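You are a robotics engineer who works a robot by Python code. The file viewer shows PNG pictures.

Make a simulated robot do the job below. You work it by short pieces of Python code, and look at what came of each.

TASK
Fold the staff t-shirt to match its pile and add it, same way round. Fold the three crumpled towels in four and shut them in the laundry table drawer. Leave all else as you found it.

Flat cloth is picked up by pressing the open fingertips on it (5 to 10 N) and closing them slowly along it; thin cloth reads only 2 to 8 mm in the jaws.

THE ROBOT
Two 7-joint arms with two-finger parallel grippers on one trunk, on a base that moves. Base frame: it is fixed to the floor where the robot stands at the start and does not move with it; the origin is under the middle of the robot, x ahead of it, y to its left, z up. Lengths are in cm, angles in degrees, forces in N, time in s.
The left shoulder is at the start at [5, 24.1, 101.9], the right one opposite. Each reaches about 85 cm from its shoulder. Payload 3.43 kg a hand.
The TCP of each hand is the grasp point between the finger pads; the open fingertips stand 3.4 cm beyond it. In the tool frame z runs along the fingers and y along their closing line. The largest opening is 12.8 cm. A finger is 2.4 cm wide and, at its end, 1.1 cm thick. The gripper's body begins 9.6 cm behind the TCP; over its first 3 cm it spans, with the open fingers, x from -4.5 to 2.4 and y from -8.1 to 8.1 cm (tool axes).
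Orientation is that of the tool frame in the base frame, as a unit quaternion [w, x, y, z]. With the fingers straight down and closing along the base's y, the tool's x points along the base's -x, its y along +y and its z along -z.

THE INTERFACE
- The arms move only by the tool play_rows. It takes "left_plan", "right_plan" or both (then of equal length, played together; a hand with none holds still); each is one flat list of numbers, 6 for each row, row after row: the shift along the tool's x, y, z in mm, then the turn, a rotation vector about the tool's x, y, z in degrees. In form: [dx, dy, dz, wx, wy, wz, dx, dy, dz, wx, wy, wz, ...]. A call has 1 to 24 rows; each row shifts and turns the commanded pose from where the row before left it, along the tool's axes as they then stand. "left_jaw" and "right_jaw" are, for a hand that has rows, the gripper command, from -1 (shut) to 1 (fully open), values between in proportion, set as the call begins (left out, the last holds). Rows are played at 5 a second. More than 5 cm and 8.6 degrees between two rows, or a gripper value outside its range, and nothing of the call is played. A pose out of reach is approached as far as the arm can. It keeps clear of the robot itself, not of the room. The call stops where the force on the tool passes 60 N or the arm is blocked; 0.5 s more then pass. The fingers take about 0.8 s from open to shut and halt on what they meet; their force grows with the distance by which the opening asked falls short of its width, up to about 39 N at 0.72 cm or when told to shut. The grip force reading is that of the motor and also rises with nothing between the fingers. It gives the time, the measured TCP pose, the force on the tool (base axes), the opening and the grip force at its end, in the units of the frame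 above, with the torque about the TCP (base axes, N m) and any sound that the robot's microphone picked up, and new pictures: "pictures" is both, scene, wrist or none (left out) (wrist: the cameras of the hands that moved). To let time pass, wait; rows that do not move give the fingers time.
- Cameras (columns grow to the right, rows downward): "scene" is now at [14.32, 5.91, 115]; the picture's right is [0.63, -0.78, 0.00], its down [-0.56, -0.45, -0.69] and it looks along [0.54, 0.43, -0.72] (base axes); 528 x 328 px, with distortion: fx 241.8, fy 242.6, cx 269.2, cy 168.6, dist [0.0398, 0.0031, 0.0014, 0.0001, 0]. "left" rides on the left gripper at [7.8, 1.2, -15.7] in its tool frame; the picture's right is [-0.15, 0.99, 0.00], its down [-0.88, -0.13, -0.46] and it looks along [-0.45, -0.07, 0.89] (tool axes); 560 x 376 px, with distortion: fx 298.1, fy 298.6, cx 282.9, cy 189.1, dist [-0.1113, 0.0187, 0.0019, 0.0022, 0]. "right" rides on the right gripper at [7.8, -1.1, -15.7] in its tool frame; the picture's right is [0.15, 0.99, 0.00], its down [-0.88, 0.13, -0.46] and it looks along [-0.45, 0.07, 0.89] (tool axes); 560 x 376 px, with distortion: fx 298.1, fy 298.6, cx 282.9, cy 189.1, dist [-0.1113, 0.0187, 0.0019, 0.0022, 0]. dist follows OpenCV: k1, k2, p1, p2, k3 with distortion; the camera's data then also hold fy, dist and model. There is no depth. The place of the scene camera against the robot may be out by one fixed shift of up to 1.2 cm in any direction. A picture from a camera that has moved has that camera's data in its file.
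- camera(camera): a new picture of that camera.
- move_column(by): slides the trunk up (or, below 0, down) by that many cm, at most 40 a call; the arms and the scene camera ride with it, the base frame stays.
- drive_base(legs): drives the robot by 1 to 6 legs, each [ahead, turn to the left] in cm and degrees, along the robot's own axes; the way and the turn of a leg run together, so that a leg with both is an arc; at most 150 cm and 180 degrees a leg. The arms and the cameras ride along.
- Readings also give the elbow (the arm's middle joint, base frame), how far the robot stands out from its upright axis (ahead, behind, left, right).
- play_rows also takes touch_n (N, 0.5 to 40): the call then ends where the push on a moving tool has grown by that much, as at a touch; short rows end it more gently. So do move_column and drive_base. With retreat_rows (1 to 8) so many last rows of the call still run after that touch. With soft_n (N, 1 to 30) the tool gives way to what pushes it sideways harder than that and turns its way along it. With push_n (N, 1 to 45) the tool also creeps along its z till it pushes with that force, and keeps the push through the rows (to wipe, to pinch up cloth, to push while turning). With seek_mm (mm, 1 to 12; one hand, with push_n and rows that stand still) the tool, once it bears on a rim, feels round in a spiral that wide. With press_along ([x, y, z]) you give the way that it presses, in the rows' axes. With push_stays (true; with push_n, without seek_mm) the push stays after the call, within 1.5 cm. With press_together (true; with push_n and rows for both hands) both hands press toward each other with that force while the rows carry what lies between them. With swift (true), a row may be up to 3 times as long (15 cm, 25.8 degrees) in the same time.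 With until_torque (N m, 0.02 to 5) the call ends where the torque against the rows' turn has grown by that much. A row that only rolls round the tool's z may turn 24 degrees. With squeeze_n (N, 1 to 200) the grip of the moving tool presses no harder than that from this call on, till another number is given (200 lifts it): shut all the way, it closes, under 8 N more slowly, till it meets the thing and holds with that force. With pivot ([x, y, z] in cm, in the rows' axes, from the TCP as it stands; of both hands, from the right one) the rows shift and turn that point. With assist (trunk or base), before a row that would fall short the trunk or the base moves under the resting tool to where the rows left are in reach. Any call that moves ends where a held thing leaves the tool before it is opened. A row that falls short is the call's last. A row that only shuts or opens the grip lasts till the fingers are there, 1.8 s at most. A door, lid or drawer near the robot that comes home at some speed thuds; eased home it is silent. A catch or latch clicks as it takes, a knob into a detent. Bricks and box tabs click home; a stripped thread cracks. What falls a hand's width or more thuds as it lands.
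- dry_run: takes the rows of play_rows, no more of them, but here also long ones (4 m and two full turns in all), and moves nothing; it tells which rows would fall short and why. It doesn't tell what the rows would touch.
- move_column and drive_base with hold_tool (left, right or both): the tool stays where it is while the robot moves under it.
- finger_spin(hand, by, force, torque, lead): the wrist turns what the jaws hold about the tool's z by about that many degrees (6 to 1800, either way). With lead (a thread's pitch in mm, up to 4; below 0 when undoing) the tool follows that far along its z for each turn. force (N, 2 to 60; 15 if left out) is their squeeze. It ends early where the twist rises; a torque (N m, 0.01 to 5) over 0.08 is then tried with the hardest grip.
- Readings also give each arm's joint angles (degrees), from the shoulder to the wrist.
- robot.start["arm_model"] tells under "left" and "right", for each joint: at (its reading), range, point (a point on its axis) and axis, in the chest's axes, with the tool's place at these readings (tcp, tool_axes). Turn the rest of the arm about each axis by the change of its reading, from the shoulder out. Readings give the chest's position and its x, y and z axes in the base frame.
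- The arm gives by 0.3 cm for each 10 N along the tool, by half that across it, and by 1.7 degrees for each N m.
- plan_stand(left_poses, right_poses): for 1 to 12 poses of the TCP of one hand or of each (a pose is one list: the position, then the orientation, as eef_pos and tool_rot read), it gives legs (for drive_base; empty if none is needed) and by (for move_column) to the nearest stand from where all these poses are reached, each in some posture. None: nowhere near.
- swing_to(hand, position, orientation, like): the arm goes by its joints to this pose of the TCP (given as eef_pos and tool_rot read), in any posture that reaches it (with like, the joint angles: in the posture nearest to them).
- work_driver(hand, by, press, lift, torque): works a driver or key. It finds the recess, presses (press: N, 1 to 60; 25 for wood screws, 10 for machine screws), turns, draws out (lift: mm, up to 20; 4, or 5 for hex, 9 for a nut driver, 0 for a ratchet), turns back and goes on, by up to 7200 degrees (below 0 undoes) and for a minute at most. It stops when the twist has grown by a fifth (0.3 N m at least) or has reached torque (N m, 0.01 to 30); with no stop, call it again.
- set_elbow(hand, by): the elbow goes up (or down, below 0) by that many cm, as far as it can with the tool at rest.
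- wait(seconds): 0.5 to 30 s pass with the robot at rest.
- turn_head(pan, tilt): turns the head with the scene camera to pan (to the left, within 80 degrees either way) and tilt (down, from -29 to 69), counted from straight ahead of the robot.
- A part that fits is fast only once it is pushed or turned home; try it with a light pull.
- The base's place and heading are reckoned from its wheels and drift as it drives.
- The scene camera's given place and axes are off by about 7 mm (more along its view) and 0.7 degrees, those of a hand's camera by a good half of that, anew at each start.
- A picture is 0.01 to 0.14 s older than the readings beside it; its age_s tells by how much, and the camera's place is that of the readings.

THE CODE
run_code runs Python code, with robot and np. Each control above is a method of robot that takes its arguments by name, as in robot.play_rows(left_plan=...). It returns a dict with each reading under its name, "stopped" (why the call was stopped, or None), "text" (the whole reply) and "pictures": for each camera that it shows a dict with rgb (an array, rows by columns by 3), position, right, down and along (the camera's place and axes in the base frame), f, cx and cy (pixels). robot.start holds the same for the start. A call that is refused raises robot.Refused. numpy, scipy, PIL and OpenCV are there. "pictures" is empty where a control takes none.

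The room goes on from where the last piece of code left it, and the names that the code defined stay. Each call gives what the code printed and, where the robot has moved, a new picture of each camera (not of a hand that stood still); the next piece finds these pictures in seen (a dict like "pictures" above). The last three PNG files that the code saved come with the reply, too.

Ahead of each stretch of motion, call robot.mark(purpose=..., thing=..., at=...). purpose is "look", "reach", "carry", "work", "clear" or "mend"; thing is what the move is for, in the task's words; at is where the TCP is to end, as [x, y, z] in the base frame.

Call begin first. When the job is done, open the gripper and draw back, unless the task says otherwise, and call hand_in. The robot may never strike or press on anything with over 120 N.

Request:
begin()

```text
The code runs in /workdir/runs/start0.
time_s: 0.0
left_eef_pos: [35.0, 47.61, 92.56]
left_tool_rot: [0.001, -0.001, 1.0, 0.001]
left_ft_force: [0.0, 0.0, 0.0]
left_wrist_torque: [0.0, 0.0, 0.0]
left_gripper_width: 12.8
left_grip_force: 0.1
left_joint angles: [7.6, 112.6, 0.7, 104.2, 113.7, -92.5, 13.5]
left_elbow: [5.4, 52.7, 114.0]
right_eef_pos: [48.54, 3.14, 91.57]
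right_tool_rot: [0.0, 0.001, 1.0, 0.0]
right_ft_force: [0.0, 0.0, 0.0]
right_wrist_torque: [0.0, 0.0, 0.0]
right_gripper_width: 12.8
right_grip_force: 0.1
right_joint angles: [106.6, 2.0, -89.4, 67.1, -75.1, 97.5, -113.8]
right_elbow: [34.8, -23.2, 110.8]
trunk travel left (down, up): [-19.0, 21.1]
robot x, y, heading: [-0.03, 0.16, -0.3]
stands out: [53.0, 28.0, 59.0, 30.0]
chest position: [0.0, 0.0, 101.88]
chest axes: [[1.0, 0.0, 0.0], [0.0, 1.0, 0.0], [0.0, 0.0, 1.0]]
head pan, tilt: [38.9, 46.4]
at 0 s; pictures: scene, right, left
```

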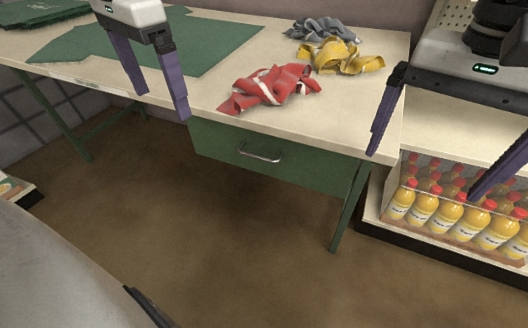

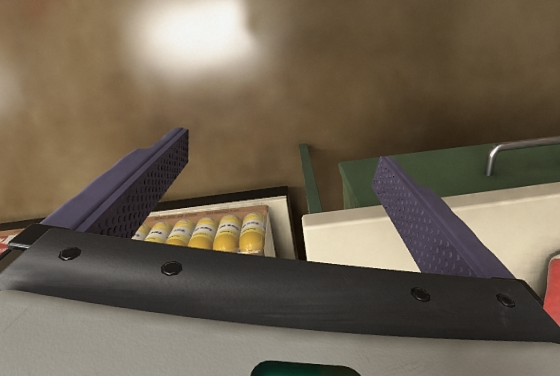

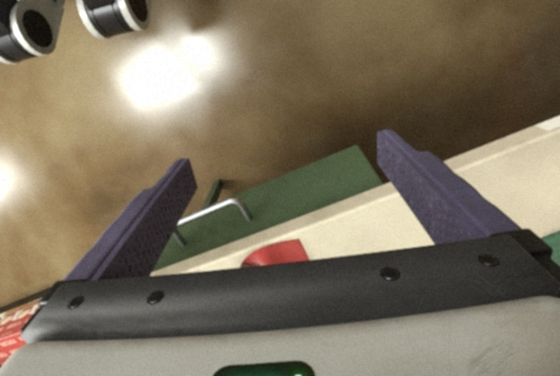

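```python
import numpy as np, cv2, json
from PIL import Image
from scipy.spatial.transform import Rotation as Rot
S=robot.start
for k,v in S.items():
    if k=='pictures':
        for c,d in v.items():
            print(c,{a:(b if a!='rgb' else b.shape) for a,b in d.items()})
    else: print(k,v)
def save(p,name,scale=3,crop=None):
    im=p['rgb'] if isinstance(p,dict) else p
    if crop: im=im[crop[1]:crop[3],crop[0]:crop[2]]
    im=cv2.resize(im,None,fx=scale,fy=scale,interpolation=cv2.INTER_CUBIC)
    Image.fromarray(im).save(name)
save(S['pictures']['scene'],'a.png')
```

```text
stopped None
text time_s: 0.0
left_eef_pos: [35.0, 47.61, 92.56]
left_tool_rot: [0.001, -0.001, 1.0, 0.001]
left_ft_force: [0.0, 0.0, 0.0]
left_wrist_torque: [0.0, 0.0, 0.0]
left_gripper_width: 12.8
left_grip_force: 0.1
left_joint angles: [7.6, 112.6, 0.7, 104.2, 113.7, -92.5, 13.5]
left_elbow: [5.4, 52.7, 114.0]
right_eef_pos: [48.54, 3.14, 91.57]
right_tool_rot: [0.0, 0.001, 1.0, 0.0]
right_ft_force: [0.0, 0.0, 0.0]
right_wrist_torque: [0.0, 0.0, 0.0]
right_gripper_width: 12.8
right_grip_force: 0.1
right_joint angles: [106.6, 2.0, -89.4, 67.1, -75.1, 97.5, -113.8]
right_elbow: [34.8, -23.2, 110.8]
trunk travel left (down, up): [-19.0, 21.1]
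robot x, y, heading: [-0.03, 0.16, -0.3]
stands out: [53.0, 28.0, 59.0, 30.0]
chest position: [0.0, 0.0, 101.88]
chest axes: [[1.0, 0.0, 0.0], [0.0, 1.0, 0.0], [0.0, 0.0, 1.0]]
head pan, tilt: [38.9, 46.4]
time_s 0.0
left_eef_pos [35.0, 47.61, 92.56]
left_tool_rot [0.001, -0.001, 1.0, 0.001]
left_ft_force [0.0, 0.0, 0.0]
left_wrist_torque [0.0, 0.0, 0.0]
left_gripper_width 12.8
left_grip_force 0.1
left_joint angles [7.6, 112.6, 0.7, 104.2, 113.7, -92.5, 13.5]
left_elbow [5.4, 52.7, 114.0]
right_eef_pos [48.54, 3.14, 91.57]
right_tool_rot [0.0, 0.001, 1.0, 0.0]
right_ft_force [0.0, 0.0, 0.0]
right_wrist_torque [0.0, 0.0, 0.0]
right_gripper_width 12.8
right_grip_force 0.1
right_joint angles [106.6, 2.0, -89.4, 67.1, -75.1, 97.5, -113.8]
right_elbow [34.8, -23.2, 110.8]
trunk travel left (down, up) [-19.0, 21.1]
robot x, y, heading [-0.03, 0.16, -0.3]
stands out [53.0, 28.0, 59.0, 30.0]
chest position [0.0, 0.0, 101.88]
chest axes [[1.0, 0.0, 0.0], [0.0, 1.0, 0.0], [0.0, 0.0, 1.0]]
head pan, tilt [38.9, 46.4]
scene {'position': array([ 14.32,   5.91, 115.  ]), 'right': array([ 0.6278, -0.7783,  0.    ]), 'down': array([-0.5635, -0.4546, -0.6898]), 'along': array([ 0.5369,  0.4331, -0.724 ]), 'f': 241.8, 'cx': 269.2, 'cy': 168.6, 'fy': 242.6, 'dist': array([0.0398, 0.0031, 0.0014, 0.0001, 0.    ]), 'model': 'radial', 'age_s': 0.107, 'rgb': (328, 528, 3)}
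right {'position': array([ 40.73,   1.97, 107.23]), 'right': array([-0.1431,  0.9897,  0.0013]), 'down': array([0.8816, 0.1269, 0.4548]), 'along': array([ 0.4499,  0.0662, -0.8906]), 'f': 298.1, 'cx': 282.9, 'cy': 189.1, 'fy': 298.6, 'dist': array([-0.1113,  0.0187,  0.0019,  0.0022,  0.    ]), 'model': 'radial', 'age_s': 0.113, 'rgb': (376, 560, 3)}
left {'position': array([ 27.2 ,  48.8 , 108.19]), 'right': array([0.1455, 0.9894, 0.0031]), 'down': array([ 0.8798, -0.1308,  0.4569]), 'along': array([ 0.4524, -0.0638, -0.8895]), 'f': 298.1, 'cx': 282.9, 'cy': 189.1, 'fy': 298.6, 'dist': array([-0.1113,  0.0187,  0.0019,  0.0022,  0.    ]), 'model': 'radial', 'age_s': 0.094, 'rgb': (376, 560, 3)}
arm_model {'left': {'at': [7.62, 112.56, 0.72, 104.22, 113.73, -92.54, 13.51], 'range': [[-66.0, 170.0], [-23.0, 147.0], [-147.0, 147.0], [2.0, 144.0], [-164.0, 164.0], [-115.0, 115.0], [-172.0, 172.0]], 'point': [[5.0, 17.68, 0.0], [5.0, 24.12, 0.0], [4.53, 32.7, 3.54], [5.4, 52.73, 12.08], [15.12, 52.3, 13.33], [34.94, 47.58, 14.28], [34.95, 47.58, 8.78]], 'axis': [[0.0, -1.0, 0.0], [0.9912, 0.0, 0.1327], [0.0509, -0.9235, -0.3803], [0.135, 0.3836, -0.9136], [-0.9717, 0.2315, -0.0464], [-0.2317, -0.9728, -0.0022], [-0.0025, -0.0016, 1.0]], 'slides': [False, False, False, False, False, False, False], 'tcp': [35.0, 47.61, -9.32], 'tool_axes': [[-1.0, -0.0019, -0.0025], [-0.0019, 1.0, 0.0016], [0.0025, 0.0016, -1.0]]}, 'right': {'at': [106.6, 2.03, -89.41, 67.05, -75.07, 97.47, -113.78], 'range': [[-66.0, 170.0], [-23.0, 147.0], [-147.0, 147.0], [2.0, 144.0], [-164.0, 164.0], [-115.0, 115.0], [-172.0, 172.0]], 'point': [[5.0, -17.67, 0.0], [5.0, -24.11, 0.0], [13.91, -24.44, 2.65], [34.75, -23.21, 8.89], [40.35, -15.36, 10.64], [48.55, 3.14, 13.29], [48.55, 3.13, 7.79]], 'axis': [[0.0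, -1.0, 0.0], [0.2856, 0.0, -0.9583], [0.9577, -0.0354, 0.2854], [-0.286, -0.0103, 0.9582], [0.4019, 0.9064, 0.1297], [-0.9142, 0.4053, 0.0004], [-0.0005, -0.0001, -1.0]], 'slides': [False, False, False, False, False, False, False], 'tcp': [48.54, 3.13, -10.31], 'tool_axes': [[-1.0, 0.0023, 0.0005], [0.0023, 1.0, -0.0001], [-0.0005, -0.0001, -1.0]]}}
at 0 s; pictures: a.png
```

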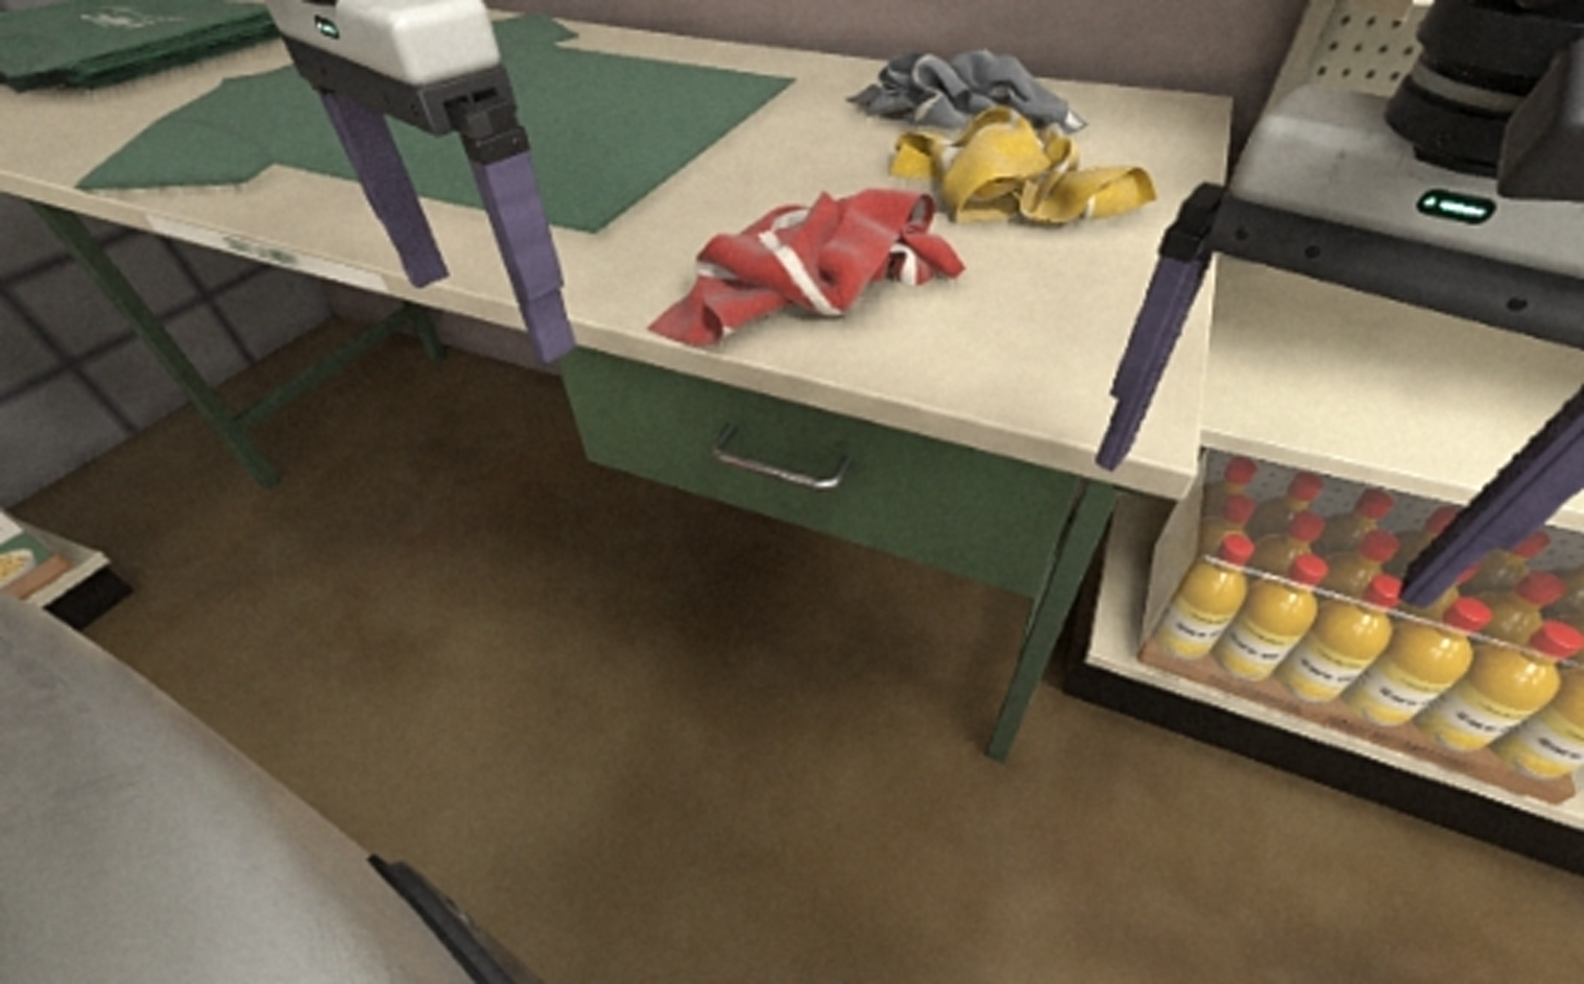

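```python
def Kd(p):
    return np.array([[p['f'],0,p['cx']],[0,p['fy'],p['cy']],[0,0,1.]]),np.array(p['dist'],float)
def Rc(p):
    M=np.array([p['right'],p['down'],p['along']],float).T
    U,_,V=np.linalg.svd(M); return U@V
def ray(p,uv):
    K,d=Kd(p)
    n=cv2.undistortPointsIter(np.array(uv,float).reshape(-1,1,2),K,d,None,None,(cv2.TERM_CRITERIA_COUNT|cv2.TERM_CRITERIA_EPS,50,1e-9)).reshape(-1,2)
    r=np.c_[n,np.ones(len(n))]@Rc(p).T
    return r/np.linalg.norm(r,axis=1)[:,None]
def onz(p,uv,z):
    r=ray(p,uv); o=np.array(p['position'],float)
    return o+r*((z-o[2])/r[:,2])[:,None]
def proj(p,X):
    K,d=Kd(p); X=np.array(X,float).reshape(-1,3)
    c=(X-np.array(p['position']))@Rc(p)
    return cv2.projectPoints(c.reshape(-1,1,3),np.zeros(3),np.zeros(3),K,d)[0].reshape(-1,2)
def tri(obs):
    A=np.zeros((3,3));b=np.zeros(3);L=[]
    for p,uv in obs:
        r=ray(p,uv)[0];o=np.array(p['position'],float);M=np.eye(3)-np.outer(r,r);A+=M;b+=M@o;L.append((M,o))
    X=np.linalg.solve(A,b)
    return X,[round(float(np.linalg.norm(M@(X-o))),2) for M,o in L]
np.set_printoptions(precision=2,suppress=True,linewidth=150)
P0=S['pictures']
robot.mark(purpose="look",thing="laundry table, staff t-shirt and its pile",at=[35.0,47.6,92.6])
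r=robot.turn_head(pan=72,tilt=32)
P1=r['pictures']['scene']; save(P1,'a.png')
print(r['text'])
```

```text
time_s: 1.4
left_eef_pos: [35.0, 47.61, 92.56]
left_tool_rot: [0.001, -0.001, 1.0, 0.001]
left_ft_force: [-0.1, 0.0, 0.0]
left_wrist_torque: [0.0, -0.01, 0.0]
left_gripper_width: 12.8
left_grip_force: 0.1
left_joint angles: [7.6, 112.6, 0.7, 104.2, 113.7, -92.5, 13.5]
left_elbow: [5.4, 52.7, 114.0]
right_eef_pos: [48.54, 3.14, 91.57]
right_tool_rot: [0.0, 0.001, 1.0, 0.0]
right_ft_force: [0.0, 0.2, 0.1]
right_wrist_torque: [-0.02, 0.01, 0.01]
right_gripper_width: 12.8
right_grip_force: 0.1
right_joint angles: [106.6, 2.0, -89.4, 67.1, -75.1, 97.5, -113.8]
right_elbow: [34.8, -23.2, 110.8]
trunk travel left (down, up): [-19.0, 21.1]
robot x, y, heading: [-0.03, 0.16, -0.3]
stands out: [53.0, 28.0, 59.0, 30.0]
chest position: [0.0, 0.0, 101.88]
chest axes: [[1.0, 0.0, 0.0], [0.0, 1.0, 0.0], [0.0, 0.0, 1.0]]
head pan, tilt: [71.9, 32.1]
at 1 s; pictures: scene, a.png
```

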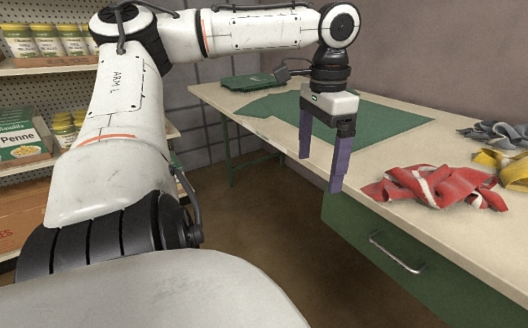

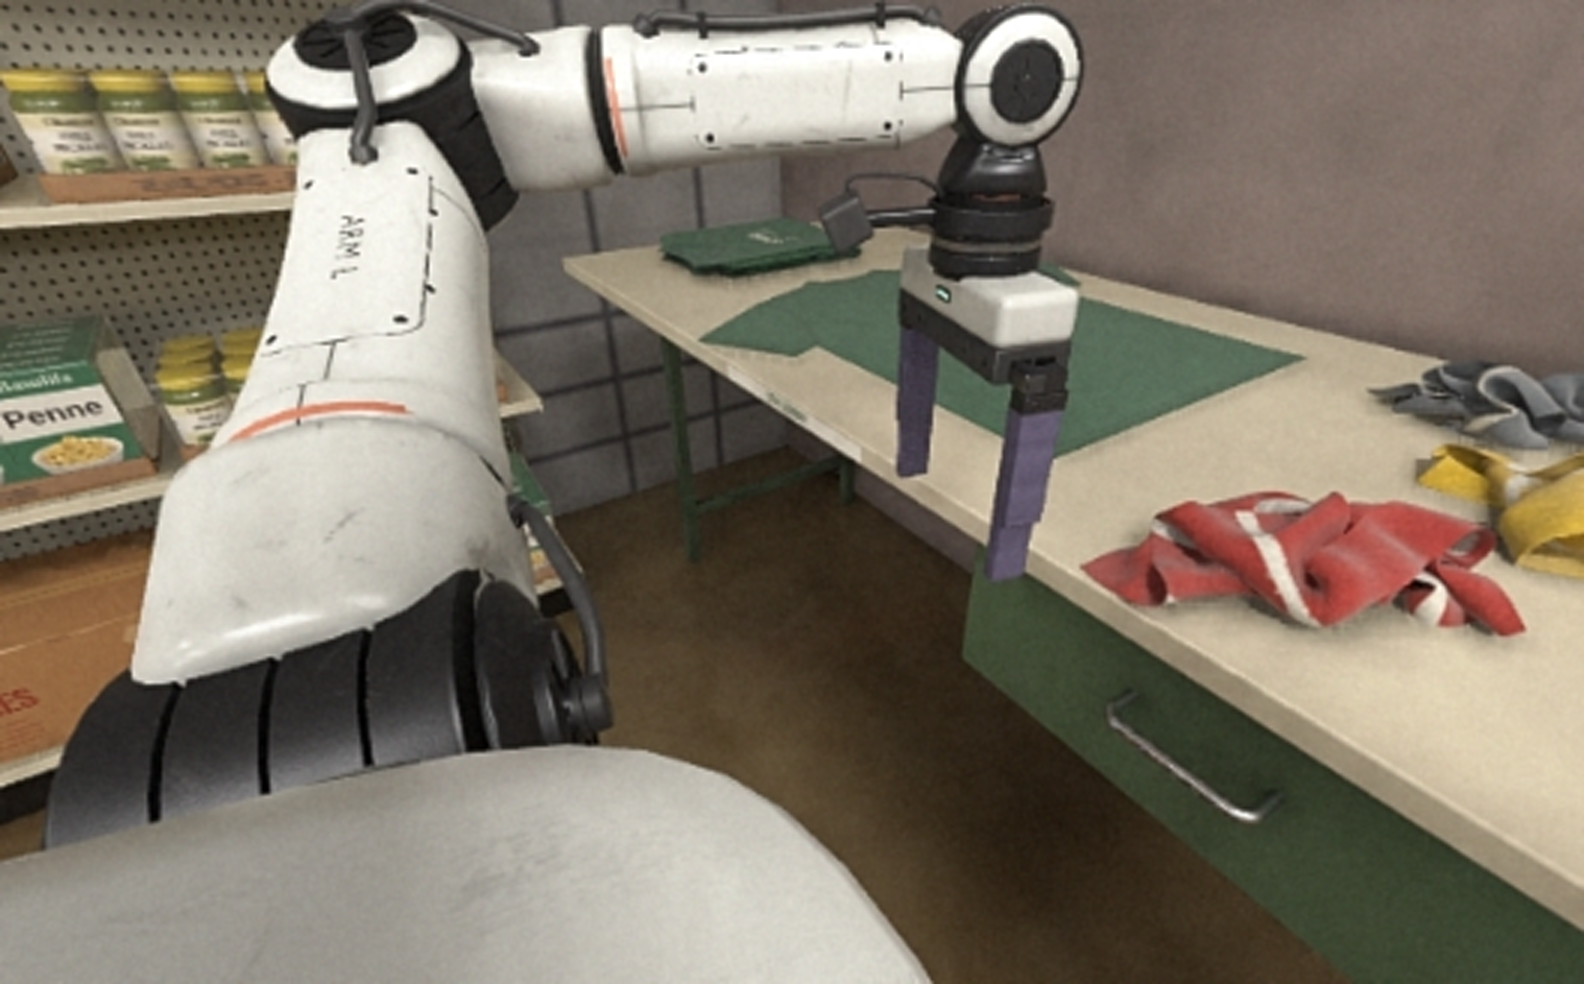

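```python
print(P1['position'],P1['along'])
sc=P0['scene']
print('corner',tri([(sc,(1196/3,476/3)),(P0['right'],(302,216))]))
print('red tip',tri([(sc,(649/3,328/3)),(P0['left'],(301,240))]))
print('red tip',tri([(P1,(1083/3,567/3)),(P0['left'],(301,240))]))
print('drawer BL',tri([(sc,(588/3,460/3)),(P0['left'],(359,146)),(P1,(965/3,657/3))]))
print('handle R',tri([(sc,(833/3,484/3)),(P0['left'],(172,226)),(P0['right'],(495,148)),(P1,(1255/3,816/3))]))
print('handle L',tri([(sc,(717/3,452/3)),(P0['left'],(238,200)),(P1,(1112/3,717/3))]))
print('floor',onz(sc,[(997/3,760/3),(270/3,487/3),(130/3,592/3),(1065/3,692/3),(1584/3,870/3),(335/3,318/3),(0,510/3)],0))
print('floor',onz(P1,[(693/3,560/3),(790/3,445/3),(555/3,515/3),(570/3,600/3),(0,830/3),(847/3,503/3)],0))
save(P0['left'],'a.png',2);save(P0['right'],'b.png',2)
```

```text
[ 10.31  10.14 117.53] [ 0.26  0.81 -0.53]
corner (array([56.6 ,  7.02, 81.72]), [0.81, 0.81])
red tip (array([46.31, 48.02, 82.34]), [0.31, 0.31])
red tip (array([46.26, 48.04, 82.4 ]), [0.31, 0.31])
drawer BL (array([43.7 , 58.71, 63.44]), [0.34, 0.42, 0.09])
handle R (array([48.13, 30.16, 73.82]), [0.32, 0.13, 0.4, 0.21])
handle L (array([45.04, 40.32, 73.84]), [0.15, 0.32, 0.21])
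floor [[ 74.58  14.79   0.  ]
 [ 29.97 170.34   0.  ]
 [  0.91 161.31   0.  ]
 [ 93.01  11.54   0.  ]
 [113.69 -56.56   0.  ]
 [ 72.66 225.15   0.  ]
 [ -6.57 204.92   0.  ]]
floor [[ 30.32 171.87   0.  ]
 [ 75.22 228.67  -0.  ]
 [ -4.49 207.07   0.  ]
 [ -2.11 164.81  -0.  ]
 [-96.68 132.26   0.  ]
 [ 80.62 186.29   0.  ]]
at 1 s; pictures: a.png, b.png
```

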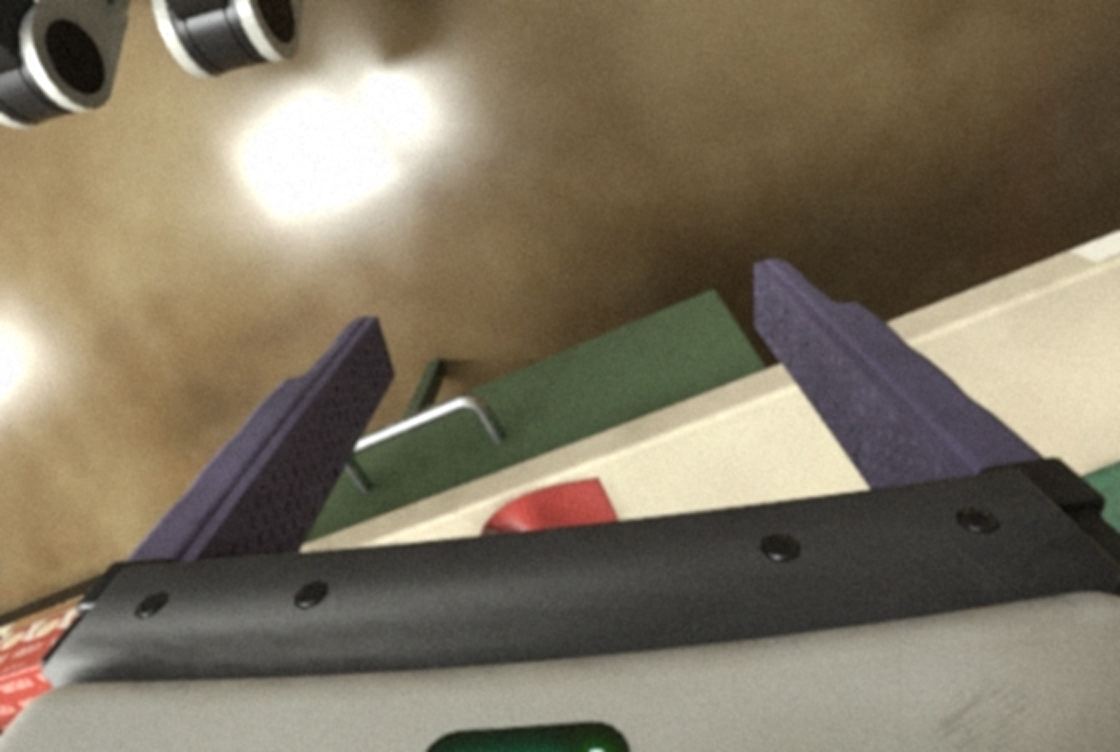

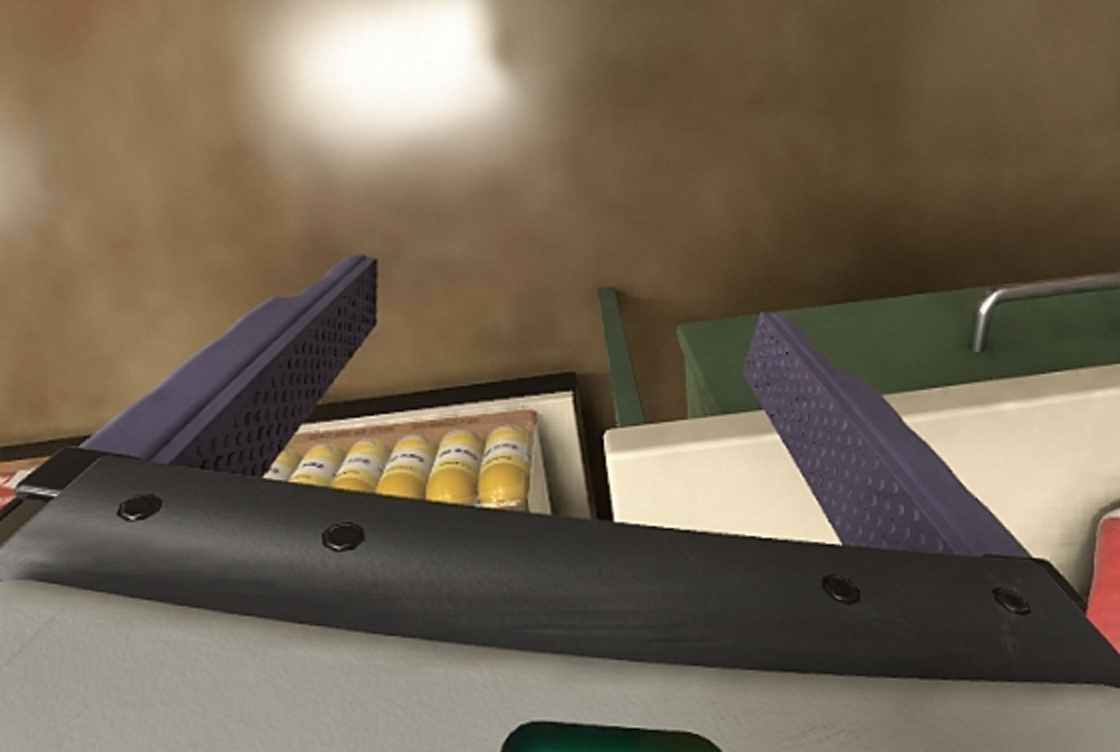

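```python
ZT=82.0
c=onz(sc,[(1196/3,476/3),(1232/3,97/3),(0,172/3),(600/3,328/3),(560/3,18/3)],ZT);print(c)
c1=onz(P1,[(563/3,259/3),(1584/3,890/3),(1000/3,520/3),(1440/3,358/3),(1080/3,275/3)],ZT);print(c1)
print('shirt',onz(sc,[(598/3,232/3),(795/3,79/3),(272/3,165/3),(243/3,183/3),(76/3,187/3),(555/3,45/3),(578/3,36/3),(545/3,14/3),(222/3,80/3)],ZT))
print('shirt',onz(P1,[(1060/3,455/3),(1307/3,357/3),(818/3,347/3),(797/3,357/3),(698/3,340/3),(805/3,283/3)],ZT))
d=c1[0]-c[0]; print(np.degrees(np.arctan2(-d[0],d[1])),np.linalg.norm(d))
```

```text
[[ 56.64   7.79  82.  ]
 [129.45  28.69  82.  ]
 [ 23.72 119.17  82.  ]
 [ 43.7   51.32  82.  ]
 [ 99.39 126.95  82.  ]]
[[ 10.44 166.39  82.  ]
 [ 52.96  19.09  82.  ]
 [ 43.52  56.48  82.  ]
 [117.9   73.05  82.  ]
 [100.31 124.32  82.  ]]
shirt [[ 54.47  64.37  82.  ]
 [101.18  78.23  82.  ]
 [ 41.99 102.55  82.  ]
 [ 37.98 100.1   82.  ]
 [ 27.12 110.35  82.  ]
 [ 89.6  115.77  82.  ]
 [ 94.87 116.87  82.  ]
 [ 99.25 130.66  82.  ]
 [ 50.53 133.81  82.  ]]
shirt [[ 55.79  65.35  82.  ]
 [102.79  78.9   82.  ]
 [ 42.43 103.69  82.  ]
 [ 38.44 100.86  82.  ]
 [ 26.86 111.78  82.  ]
 [ 50.84 135.65  82.  ]]
16.240625843099306 165.1954070735135
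at 1 s; pictures: none, as the robot has not moved
```

```python
TH=np.radians(16.2); O=np.array([56.7,7.6,0.])
def RT(): return Rot.from_euler('z',TH).as_matrix()
def T2B(X): return np.array(X,float)@RT().T+O
def B2T(X): return (np.array(X,float)-O)@RT()
def top(p,name=None,u=(-10,85),v=(-10,175),z=None,s=8,grid=10,pts=None):
    z=ZT if z is None else z
    W=int((v[1]-v[0])*s);H=int((u[1]-u[0])*s)
    vv,uu=np.meshgrid(v[1]-(np.arange(W)+.5)/s,u[1]-(np.arange(H)+.5)/s)
    X=T2B(np.c_[uu.ravel(),vv.ravel(),np.full(uu.size,z)])
    c=(X-np.array(p['position']))@Rc(p)
    zz=np.maximum(c[:,2],1e-3);x=c[:,0]/zz;y=c[:,1]/zz;r2=x*x+y*y;k1,k2,p1,p2,k3=p['dist']
    g=1+k1*r2+k2*r2*r2
    xd=x*g+2*p1*x*y+p2*(r2+2*x*x);yd=y*g+p1*(r2+2*y*y)+2*p2*x*y
    mx=(xd*p['f']+p['cx']);my=(yd*p['fy']+p['cy']);bad=(c[:,2]<1)|(r2>3);mx[bad]=-9;my[bad]=-9
    im=cv2.remap(p['rgb'],mx.reshape(H,W).astype('f4'),my.reshape(H,W).astype('f4'),cv2.INTER_CUBIC)
    if grid:
        ov=im.copy()
        for a in np.arange(np.ceil(u[0]/grid)*grid,u[1],grid):
            yy=int((u[1]-a)*s);cv2.line(ov,(0,yy),(W,yy),(0,255,255),1)
        for a in np.arange(np.ceil(v[0]/grid)*grid,v[1],grid):
            xx=int((v[1]-a)*s);cv2.line(ov,(xx,0),(xx,H),(0,255,255),1)
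        im=cv2.addWeighted(im,.75,ov,.25,0)
        for a in np.arange(np.ceil(u[0]/grid)*grid,u[1],grid):
            cv2.putText(im,'%g'%a,(2,int((u[1]-a)*s)-2),0,.45,(0,80,255),1,cv2.LINE_AA)
        for a in np.arange(np.ceil(v[0]/grid)*grid,v[1],grid):
            cv2.putText(im,'%g'%a,(int((v[1]-a)*s)+2,H-4),0,.45,(0,80,255),1,cv2.LINE_AA)
    if pts is not None:
        for q in pts: cv2.circle(im,(int((v[1]-q[1])*s),int((u[1]-q[0])*s)),4,(255,0,255),1)
    if name: Image.fromarray(im).save(name)
    return im
top(sc,'a.png');top(P1,'b.png')
print(B2T([0,0,0]),B2T([[0.9,161.3,0],[-96.7,132.3,0],[75,228,0],[93,11.5,0],[74.6,14.8,0],[30,171,0],[43.7,58.7,63.4],[48.1,30.2,73.8],[45,40.3,73.8]]))
save(P1,'c.png',8,(200,55,320,110))
```

```text
[-56.57   8.52   0.  ] [[ -10.7   163.16    0.  ]
 [-112.52  162.55    0.  ]
 [  79.06  206.54    0.  ]
 [  35.95   -6.38    0.  ]
 [  19.2     1.92    0.  ]
 [  19.95  164.36    0.  ]
 [   1.77   52.7    63.4 ]
 [  -1.95   24.1    73.8 ]
 [  -2.11   34.67   73.8 ]]
at 1 s; pictures: a.png, b.png, c.png
```

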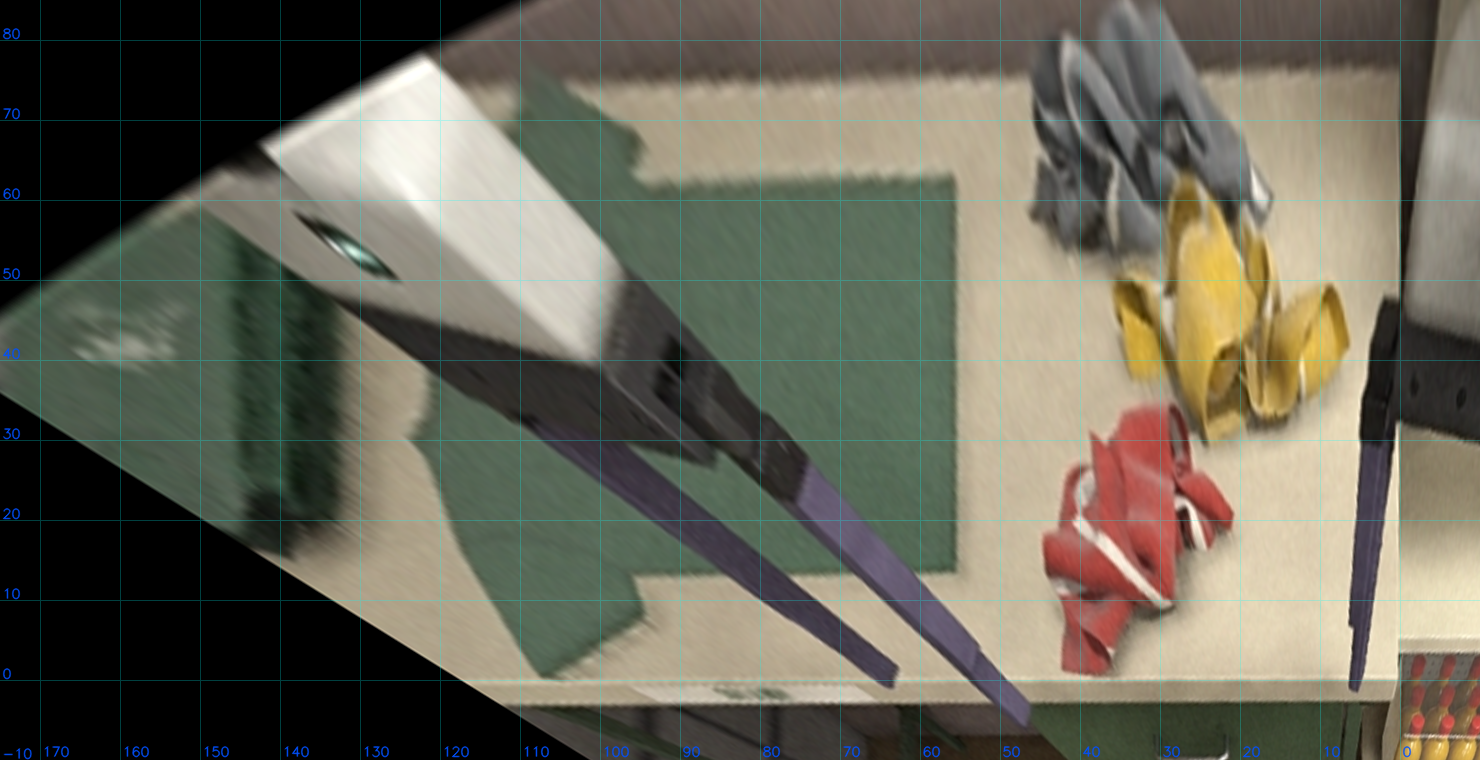

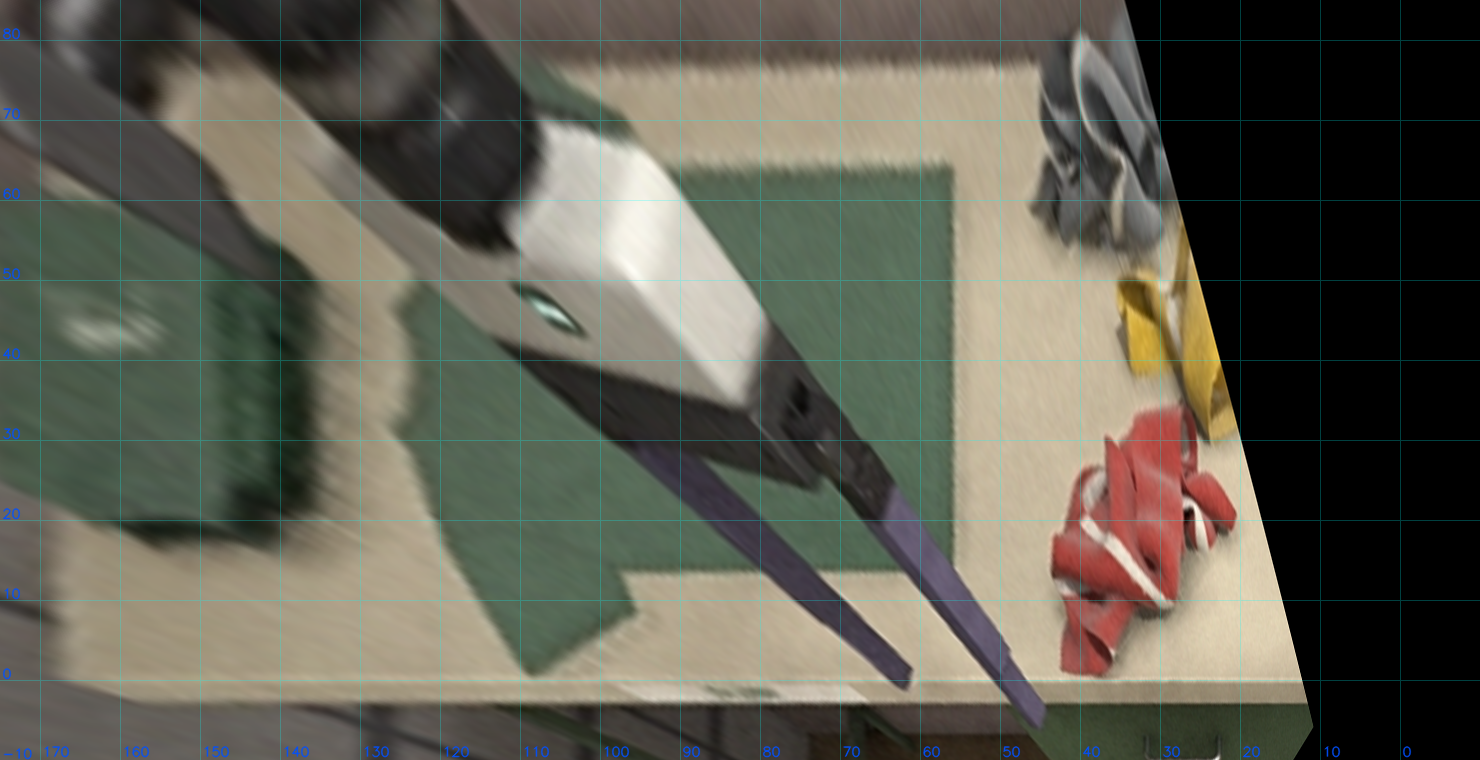

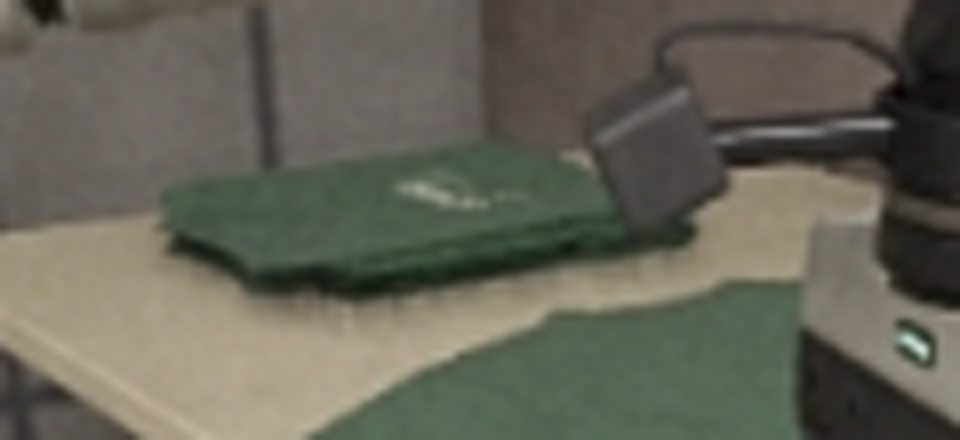

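```python
from scipy.optimize import least_squares
AM=S['arm_model']
def fk(h,q):
    m=AM[h];R=np.eye(3);t=np.zeros(3);pts=[]
    for i in range(7):
        a=np.array(m['axis'][i]);a=a/np.linalg.norm(a);p=np.array(m['point'][i])
        pts.append(R@p+t)
        Ri=Rot.from_rotvec(a*np.radians(q[i]-m['at'][i])).as_matrix()
        t=R@(p-Ri@p)+t;R=R@Ri
    return R@np.array(m['tcp'])+t,R@np.array(m['tool_axes']).T,np.array(pts)
for h in('left','right'):
    p,R,pts=fk(h,AM[h]['at']);print(np.linalg.norm(pts[3]-pts[1]),np.linalg.norm(pts[5]-pts[3]),np.linalg.norm(p-pts[5]))
    p,R,pts=fk(h,[0,0,0,0,0,0,0]);print(p,R,pts)
ST={}
def upd(r):
    for k,v in r.items():
        if k not in('pictures','text'): ST[k]=v
    return r
upd(r)
def q2R(q): return Rot.from_quat([q[1],q[2],q[3],q[0]]).as_matrix()
def R2q(R):
    x,y,z,w=Rot.from_matrix(R).as_quat(); return [float(w),float(x),float(y),float(z)]
R0=np.array([[-1,0,0],[0,1,0],[0,0,-1.]])
def ori(yaw=0,tilt=0,roll=0):
    # table frame; tilt>0: fingers point forward (about the closing line); roll>0: fingers point to the left
    return Rot.from_euler('z',yaw,degrees=True).as_matrix()@Rot.from_euler('y',-tilt,degrees=True).as_matrix()@Rot.from_euler('x',roll,degrees=True).as_matrix()@R0
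print(ori(0,30)[:,2],ori(0,0,30)[:,2])
import inspect
print([a for a in dir(robot) if not a.startswith('_')])
for u_,t_ in[(60,0),(60,30),(68,30),(68,45)]:
    pl=[list(T2B([u_,112,85]))+R2q(RT()@ori(0,t_))];pr=[list(T2B([u_,60,85]))+R2q(RT()@ori(0,t_))]
    try: print(u_,t_,robot.plan_stand(left_poses=[[float(x) for x in pl[0]]],right_poses=[[float(x) for x in pr[0]]])['text'])
    except Exception as e: print(e)
```

```text
31.058308067246674 30.066162043067617 23.600095338790478
[  5.01  24.11 -84.59] [[-1.  0.  0.]
 [ 0.  1. -0.]
 [-0. -0. -1.]] [[  5.    17.68   0.  ]
 [  5.    24.12   0.  ]
 [  5.    24.13  -9.29]
 [  7.    24.13 -30.99]
 [  5.    24.12 -40.6 ]
 [  5.    24.12 -60.99]
 [  5.    24.11 -66.49]]
31.062913578735657 30.068629832434997 23.600004237287756
[  4.99 -24.11 -84.6 ] [[-1.  0. -0.]
 [ 0.  1. -0.]
 [ 0. -0. -1.]] [[  5.   -17.67   0.  ]
 [  5.   -24.11   0.  ]
 [  4.99 -24.11  -9.3 ]
 [  6.99 -24.12 -31.  ]
 [  4.99 -24.11 -40.59]
 [  4.98 -24.12 -61.  ]
 [  4.99 -24.11 -66.5 ]]
[ 0.5   0.   -0.87] [ 0.    0.5  -0.87]
['Refused', 'start']
60 0 legs: None
by: None
60 30 legs: [[0.0, 74.7], [85.51, 0.0], [0.0, -59.7]]
by: 10.0
68 30 legs: None
by: None
68 45 legs: None
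by: None
at 1 s; pictures: scene
```

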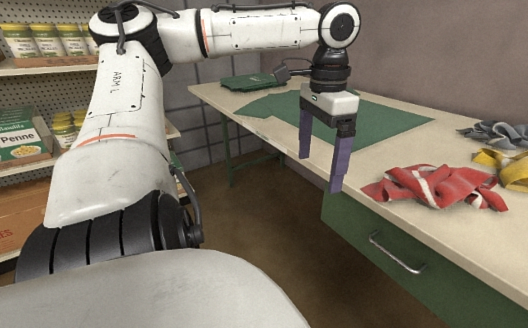

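```python
from scipy.spatial.transform import Slerp
HN={'L':'left','R':'right'}
def pose(h):
    n=HN[h];return B2T(ST[n+'_eef_pos']),RT().T@q2R(ST[n+'_tool_rot'])
def body():
    x,y,a=ST['robot x, y, heading'];return B2T([x,y,ST['chest position'][2]]),a-np.degrees(TH)
def status(r=None):
    b,a=body();s='t=%.1f body %s hd %.1f'%(ST['time_s'],b,a)
    for h in 'LR':
        p,R=pose(h);n=HN[h];f=np.array(ST[n+'_ft_force'])@RT()
        s+='\n %s %s z%s y%s F%s w%.2f g%.1f q%s'%(h,p,R[:,2],R[:,1],f,ST[n+'_gripper_width'],ST[n+'_grip_force'],np.round(ST[n+'_joint angles']).astype(int))
    if r is not None:
        if r.get('stopped'): s+='\n STOPPED: %s'%r['stopped']
        known=('time_s','left_','right_','trunk travel','robot x','stands out','chest ','head pan')
        ex=[l for l in r['text'].split('\n') if l and not l.startswith(known)]
        if ex: s+='\n '+' | '.join(ex)
    print(s)
def torows(start,seq):
    p,R=start;out=[]
    for p2,R2 in seq:
        out+=list(R.T@(np.array(p2)-p)*10)+list(Rot.from_matrix(R.T@R2).as_rotvec(degrees=True));p,R=np.array(p2),R2
    return [round(float(x),3) for x in out]
def interp(a,b,t):
    return a[0]+(np.array(b[0],float)-a[0])*t, Rot.from_rotvec(Rot.from_matrix(b[1]@a[1].T).as_rotvec()*t).as_matrix()@a[1]
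def plan(W,step=4.5,rstep=8.0,start=None):
    # W: hand -> list of (pos,R or None); same count for both hands
    cur={h:(start[h] if start else pose(h)) for h in W};seq={h:[] for h in W};n=len(next(iter(W.values())))
    for i in range(n):
        tg={h:(np.array(W[h][i][0],float),W[h][i][1] if W[h][i][1] is not None else cur[h][1]) for h in W}
        st=step[i] if isinstance(step,(list,tuple)) else step
        k=max(1,*[int(np.ceil(max(np.linalg.norm(tg[h][0]-cur[h][0])/st,np.degrees(Rot.from_matrix(tg[h][1]@cur[h][1].T).magnitude())/rstep)-1e-6)) for h in W])
        for h in W:
            seq[h]+=[interp(cur[h],tg[h],(j+1)/k) for j in range(k)];cur[h]=tg[h]
    return seq
def dry(W,**kw):
    seq=plan(W,step=400,rstep=170) if kw.get('long',True) else plan(W)
    r=robot.dry_run(**{HN[h]+'_plan':torows(pose(h),seq[h]) for h in W});print('DRY:',r['text'])
def play(seq,jaw=None,quiet=False,**kw):
    rows={h:torows(pose(h),seq[h]) for h in seq};n=len(next(iter(seq.values())))
    k=int(np.ceil(n/24));m=int(np.ceil(n/k))
    for i in range(0,n,m):
        a={HN[h]+'_plan':rows[h][6*i:6*(i+m)] for h in seq}
        if jaw and i==0: a.update({HN[h]+'_jaw':float(j) for h,j in jaw.items()})
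        r=upd(robot.play_rows(**a,**kw))
        if r['stopped']: break
    if not quiet or r['stopped']: status(r)
    return r
def go(W,jaw=None,step=4.5,rstep=8.0,**kw): return play(plan(W,step,rstep),jaw,**kw)
def jw(w): return float(np.clip(w/12.8*2-1,-1,1))
def mark(purpose,thing,at): robot.mark(purpose=purpose,thing=thing,at=[round(float(x),1) for x in T2B(at)])
def cam(c='scene'): return robot.camera(camera=c)['pictures'][c]
def bodyT(X):
    b,a=body();return Rot.from_euler('z',a,degrees=True).as_matrix()@np.array(X,float)+[b[0],b[1],0]
mark('reach','staff t-shirt',[16,115,100])
r=upd(robot.move_column(by=16));status(r)
b,a=body()
W={'L':[(bodyT([29,30,106]),ori(a))],'R':[(bodyT([29,-30,106]),ori(a))]}
dry(W)
```

```text
t=3.9 body [-56.55   8.68 117.85] hd -16.5
 L [ -9.67  44.45 108.48] z[ 0.  0. -1.] y[0.28 0.96 0.  ] F[ 2.24 -0.55 -1.1 ] w12.80 g0.0 q[  8 112   1 104 114 -92  14]
 R [ -9.09  -2.01 107.5 ] z[ 0.  0. -1.] y[0.28 0.96 0.  ] F[0.79 0.92 0.5 ] w12.80 g0.1 q[ 107    2  -89   67  -75   97 -114]
DRY: every row is in reach
at 4 s; pictures: scene, right, left
```

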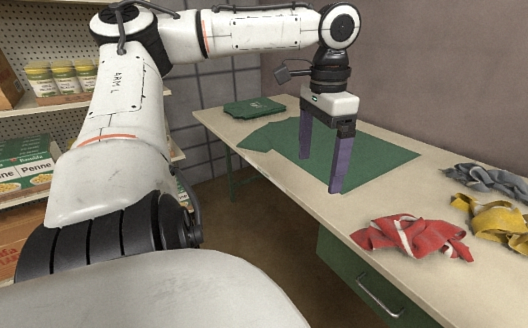

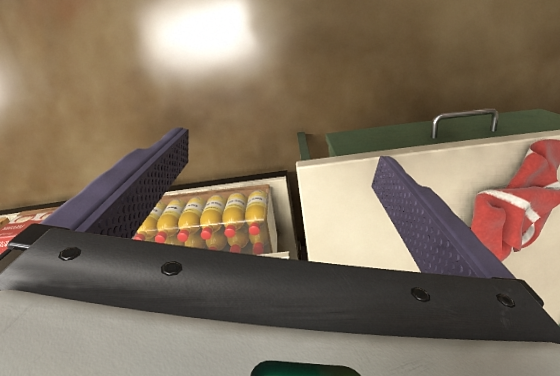

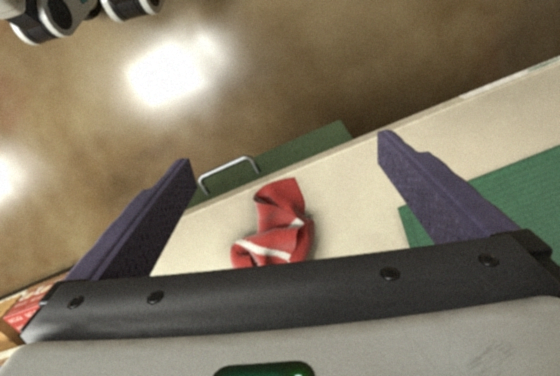

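```python
P2=dict(seen)
print(onz(P0['left'],[(30,50),(115,25)],3))
print(tri([(P0['left'],(38,28)),(seen['left'],(40,22))]))
W={'L':[(bodyT([30,27,104]),ori(a))],'R':[(bodyT([30,-27,104]),ori(a))]}
r=go(W);print(ST['stands out'],ST['left_elbow'],ST['right_elbow'])
```

```text
[[ 13.16 -38.77   3.  ]
 [ 12.63  -4.58   3.  ]]
(array([ -9.41, -92.77, -68.78]), [4.57, 4.57])
t=6.1 body [-56.55   8.69 117.94] hd -16.5
 L [-20.13  26.1  104.03] z[ 0.  0. -1.] y[0.28 0.96 0.  ] F[ 1.03 -0.4  -1.2 ] w12.80 g0.0 q[-11 129  22 135 123 -69  50]
 R [-35.38 -25.74 104.03] z[ 0.  0. -1.] y[0.28 0.96 0.  ] F[1.01 0.96 0.1 ] w12.80 g0.1 q[ 106   72  -84  135  -71  101 -114]
 left joints allow a turn about the tool's z of: [230.0, -130.0] | right joints allow a turn about the tool's z of: [290.0, -60.0]
[35.0, 28.0, 55.0, 59.0] [10.6, 47.9, 137.2] [16.0, -53.0, 121.2]
at 6 s; pictures: scene, right, left
```

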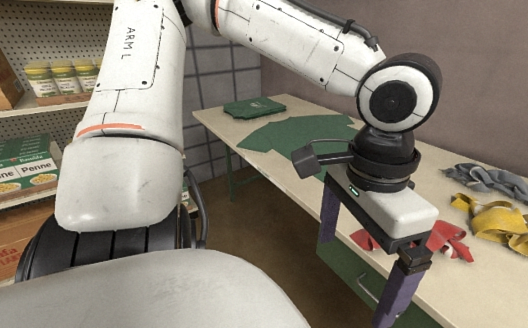

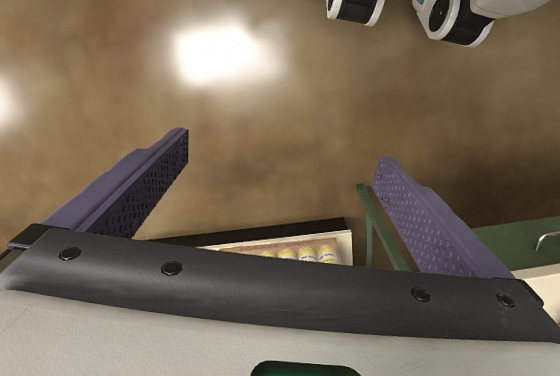

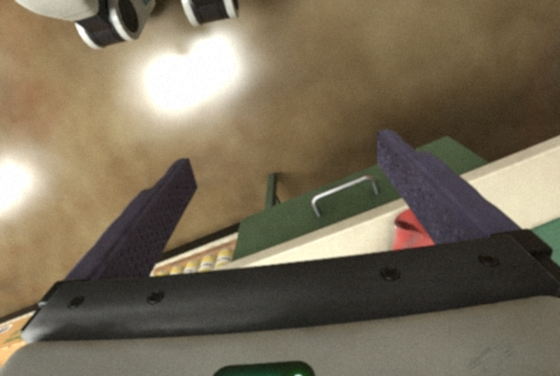

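```python
P3=dict(seen)
mark('look','pile of staff t-shirts',[0,130,104])
r=upd(robot.turn_head(pan=0,tilt=40))
r=upd(robot.drive_base(legs=[[15,96.5],[72,0],[6,-36]]));status(r)
P4=r['pictures']['scene'];save(P4,'a.png')
```

```text
t=17.6 body [-31.1   91.69 117.94] hd 43.7
 L [-27.77 131.54 104.01] z[-0. -0. -1.] y[-0.69  0.73  0.  ] F[1.47 0.41 0.1 ] w12.80 g0.0 q[-11 129  22 135 123 -69  50]
 R [  9.41  92.31 104.03] z[-0.  0. -1.] y[-0.69  0.72  0.  ] F[-1.14 -0.71 -0.6 ] w12.80 g0.1 q[ 106   72  -84  135  -71  101 -114]
at 18 s; pictures: scene, right, left, a.png
```

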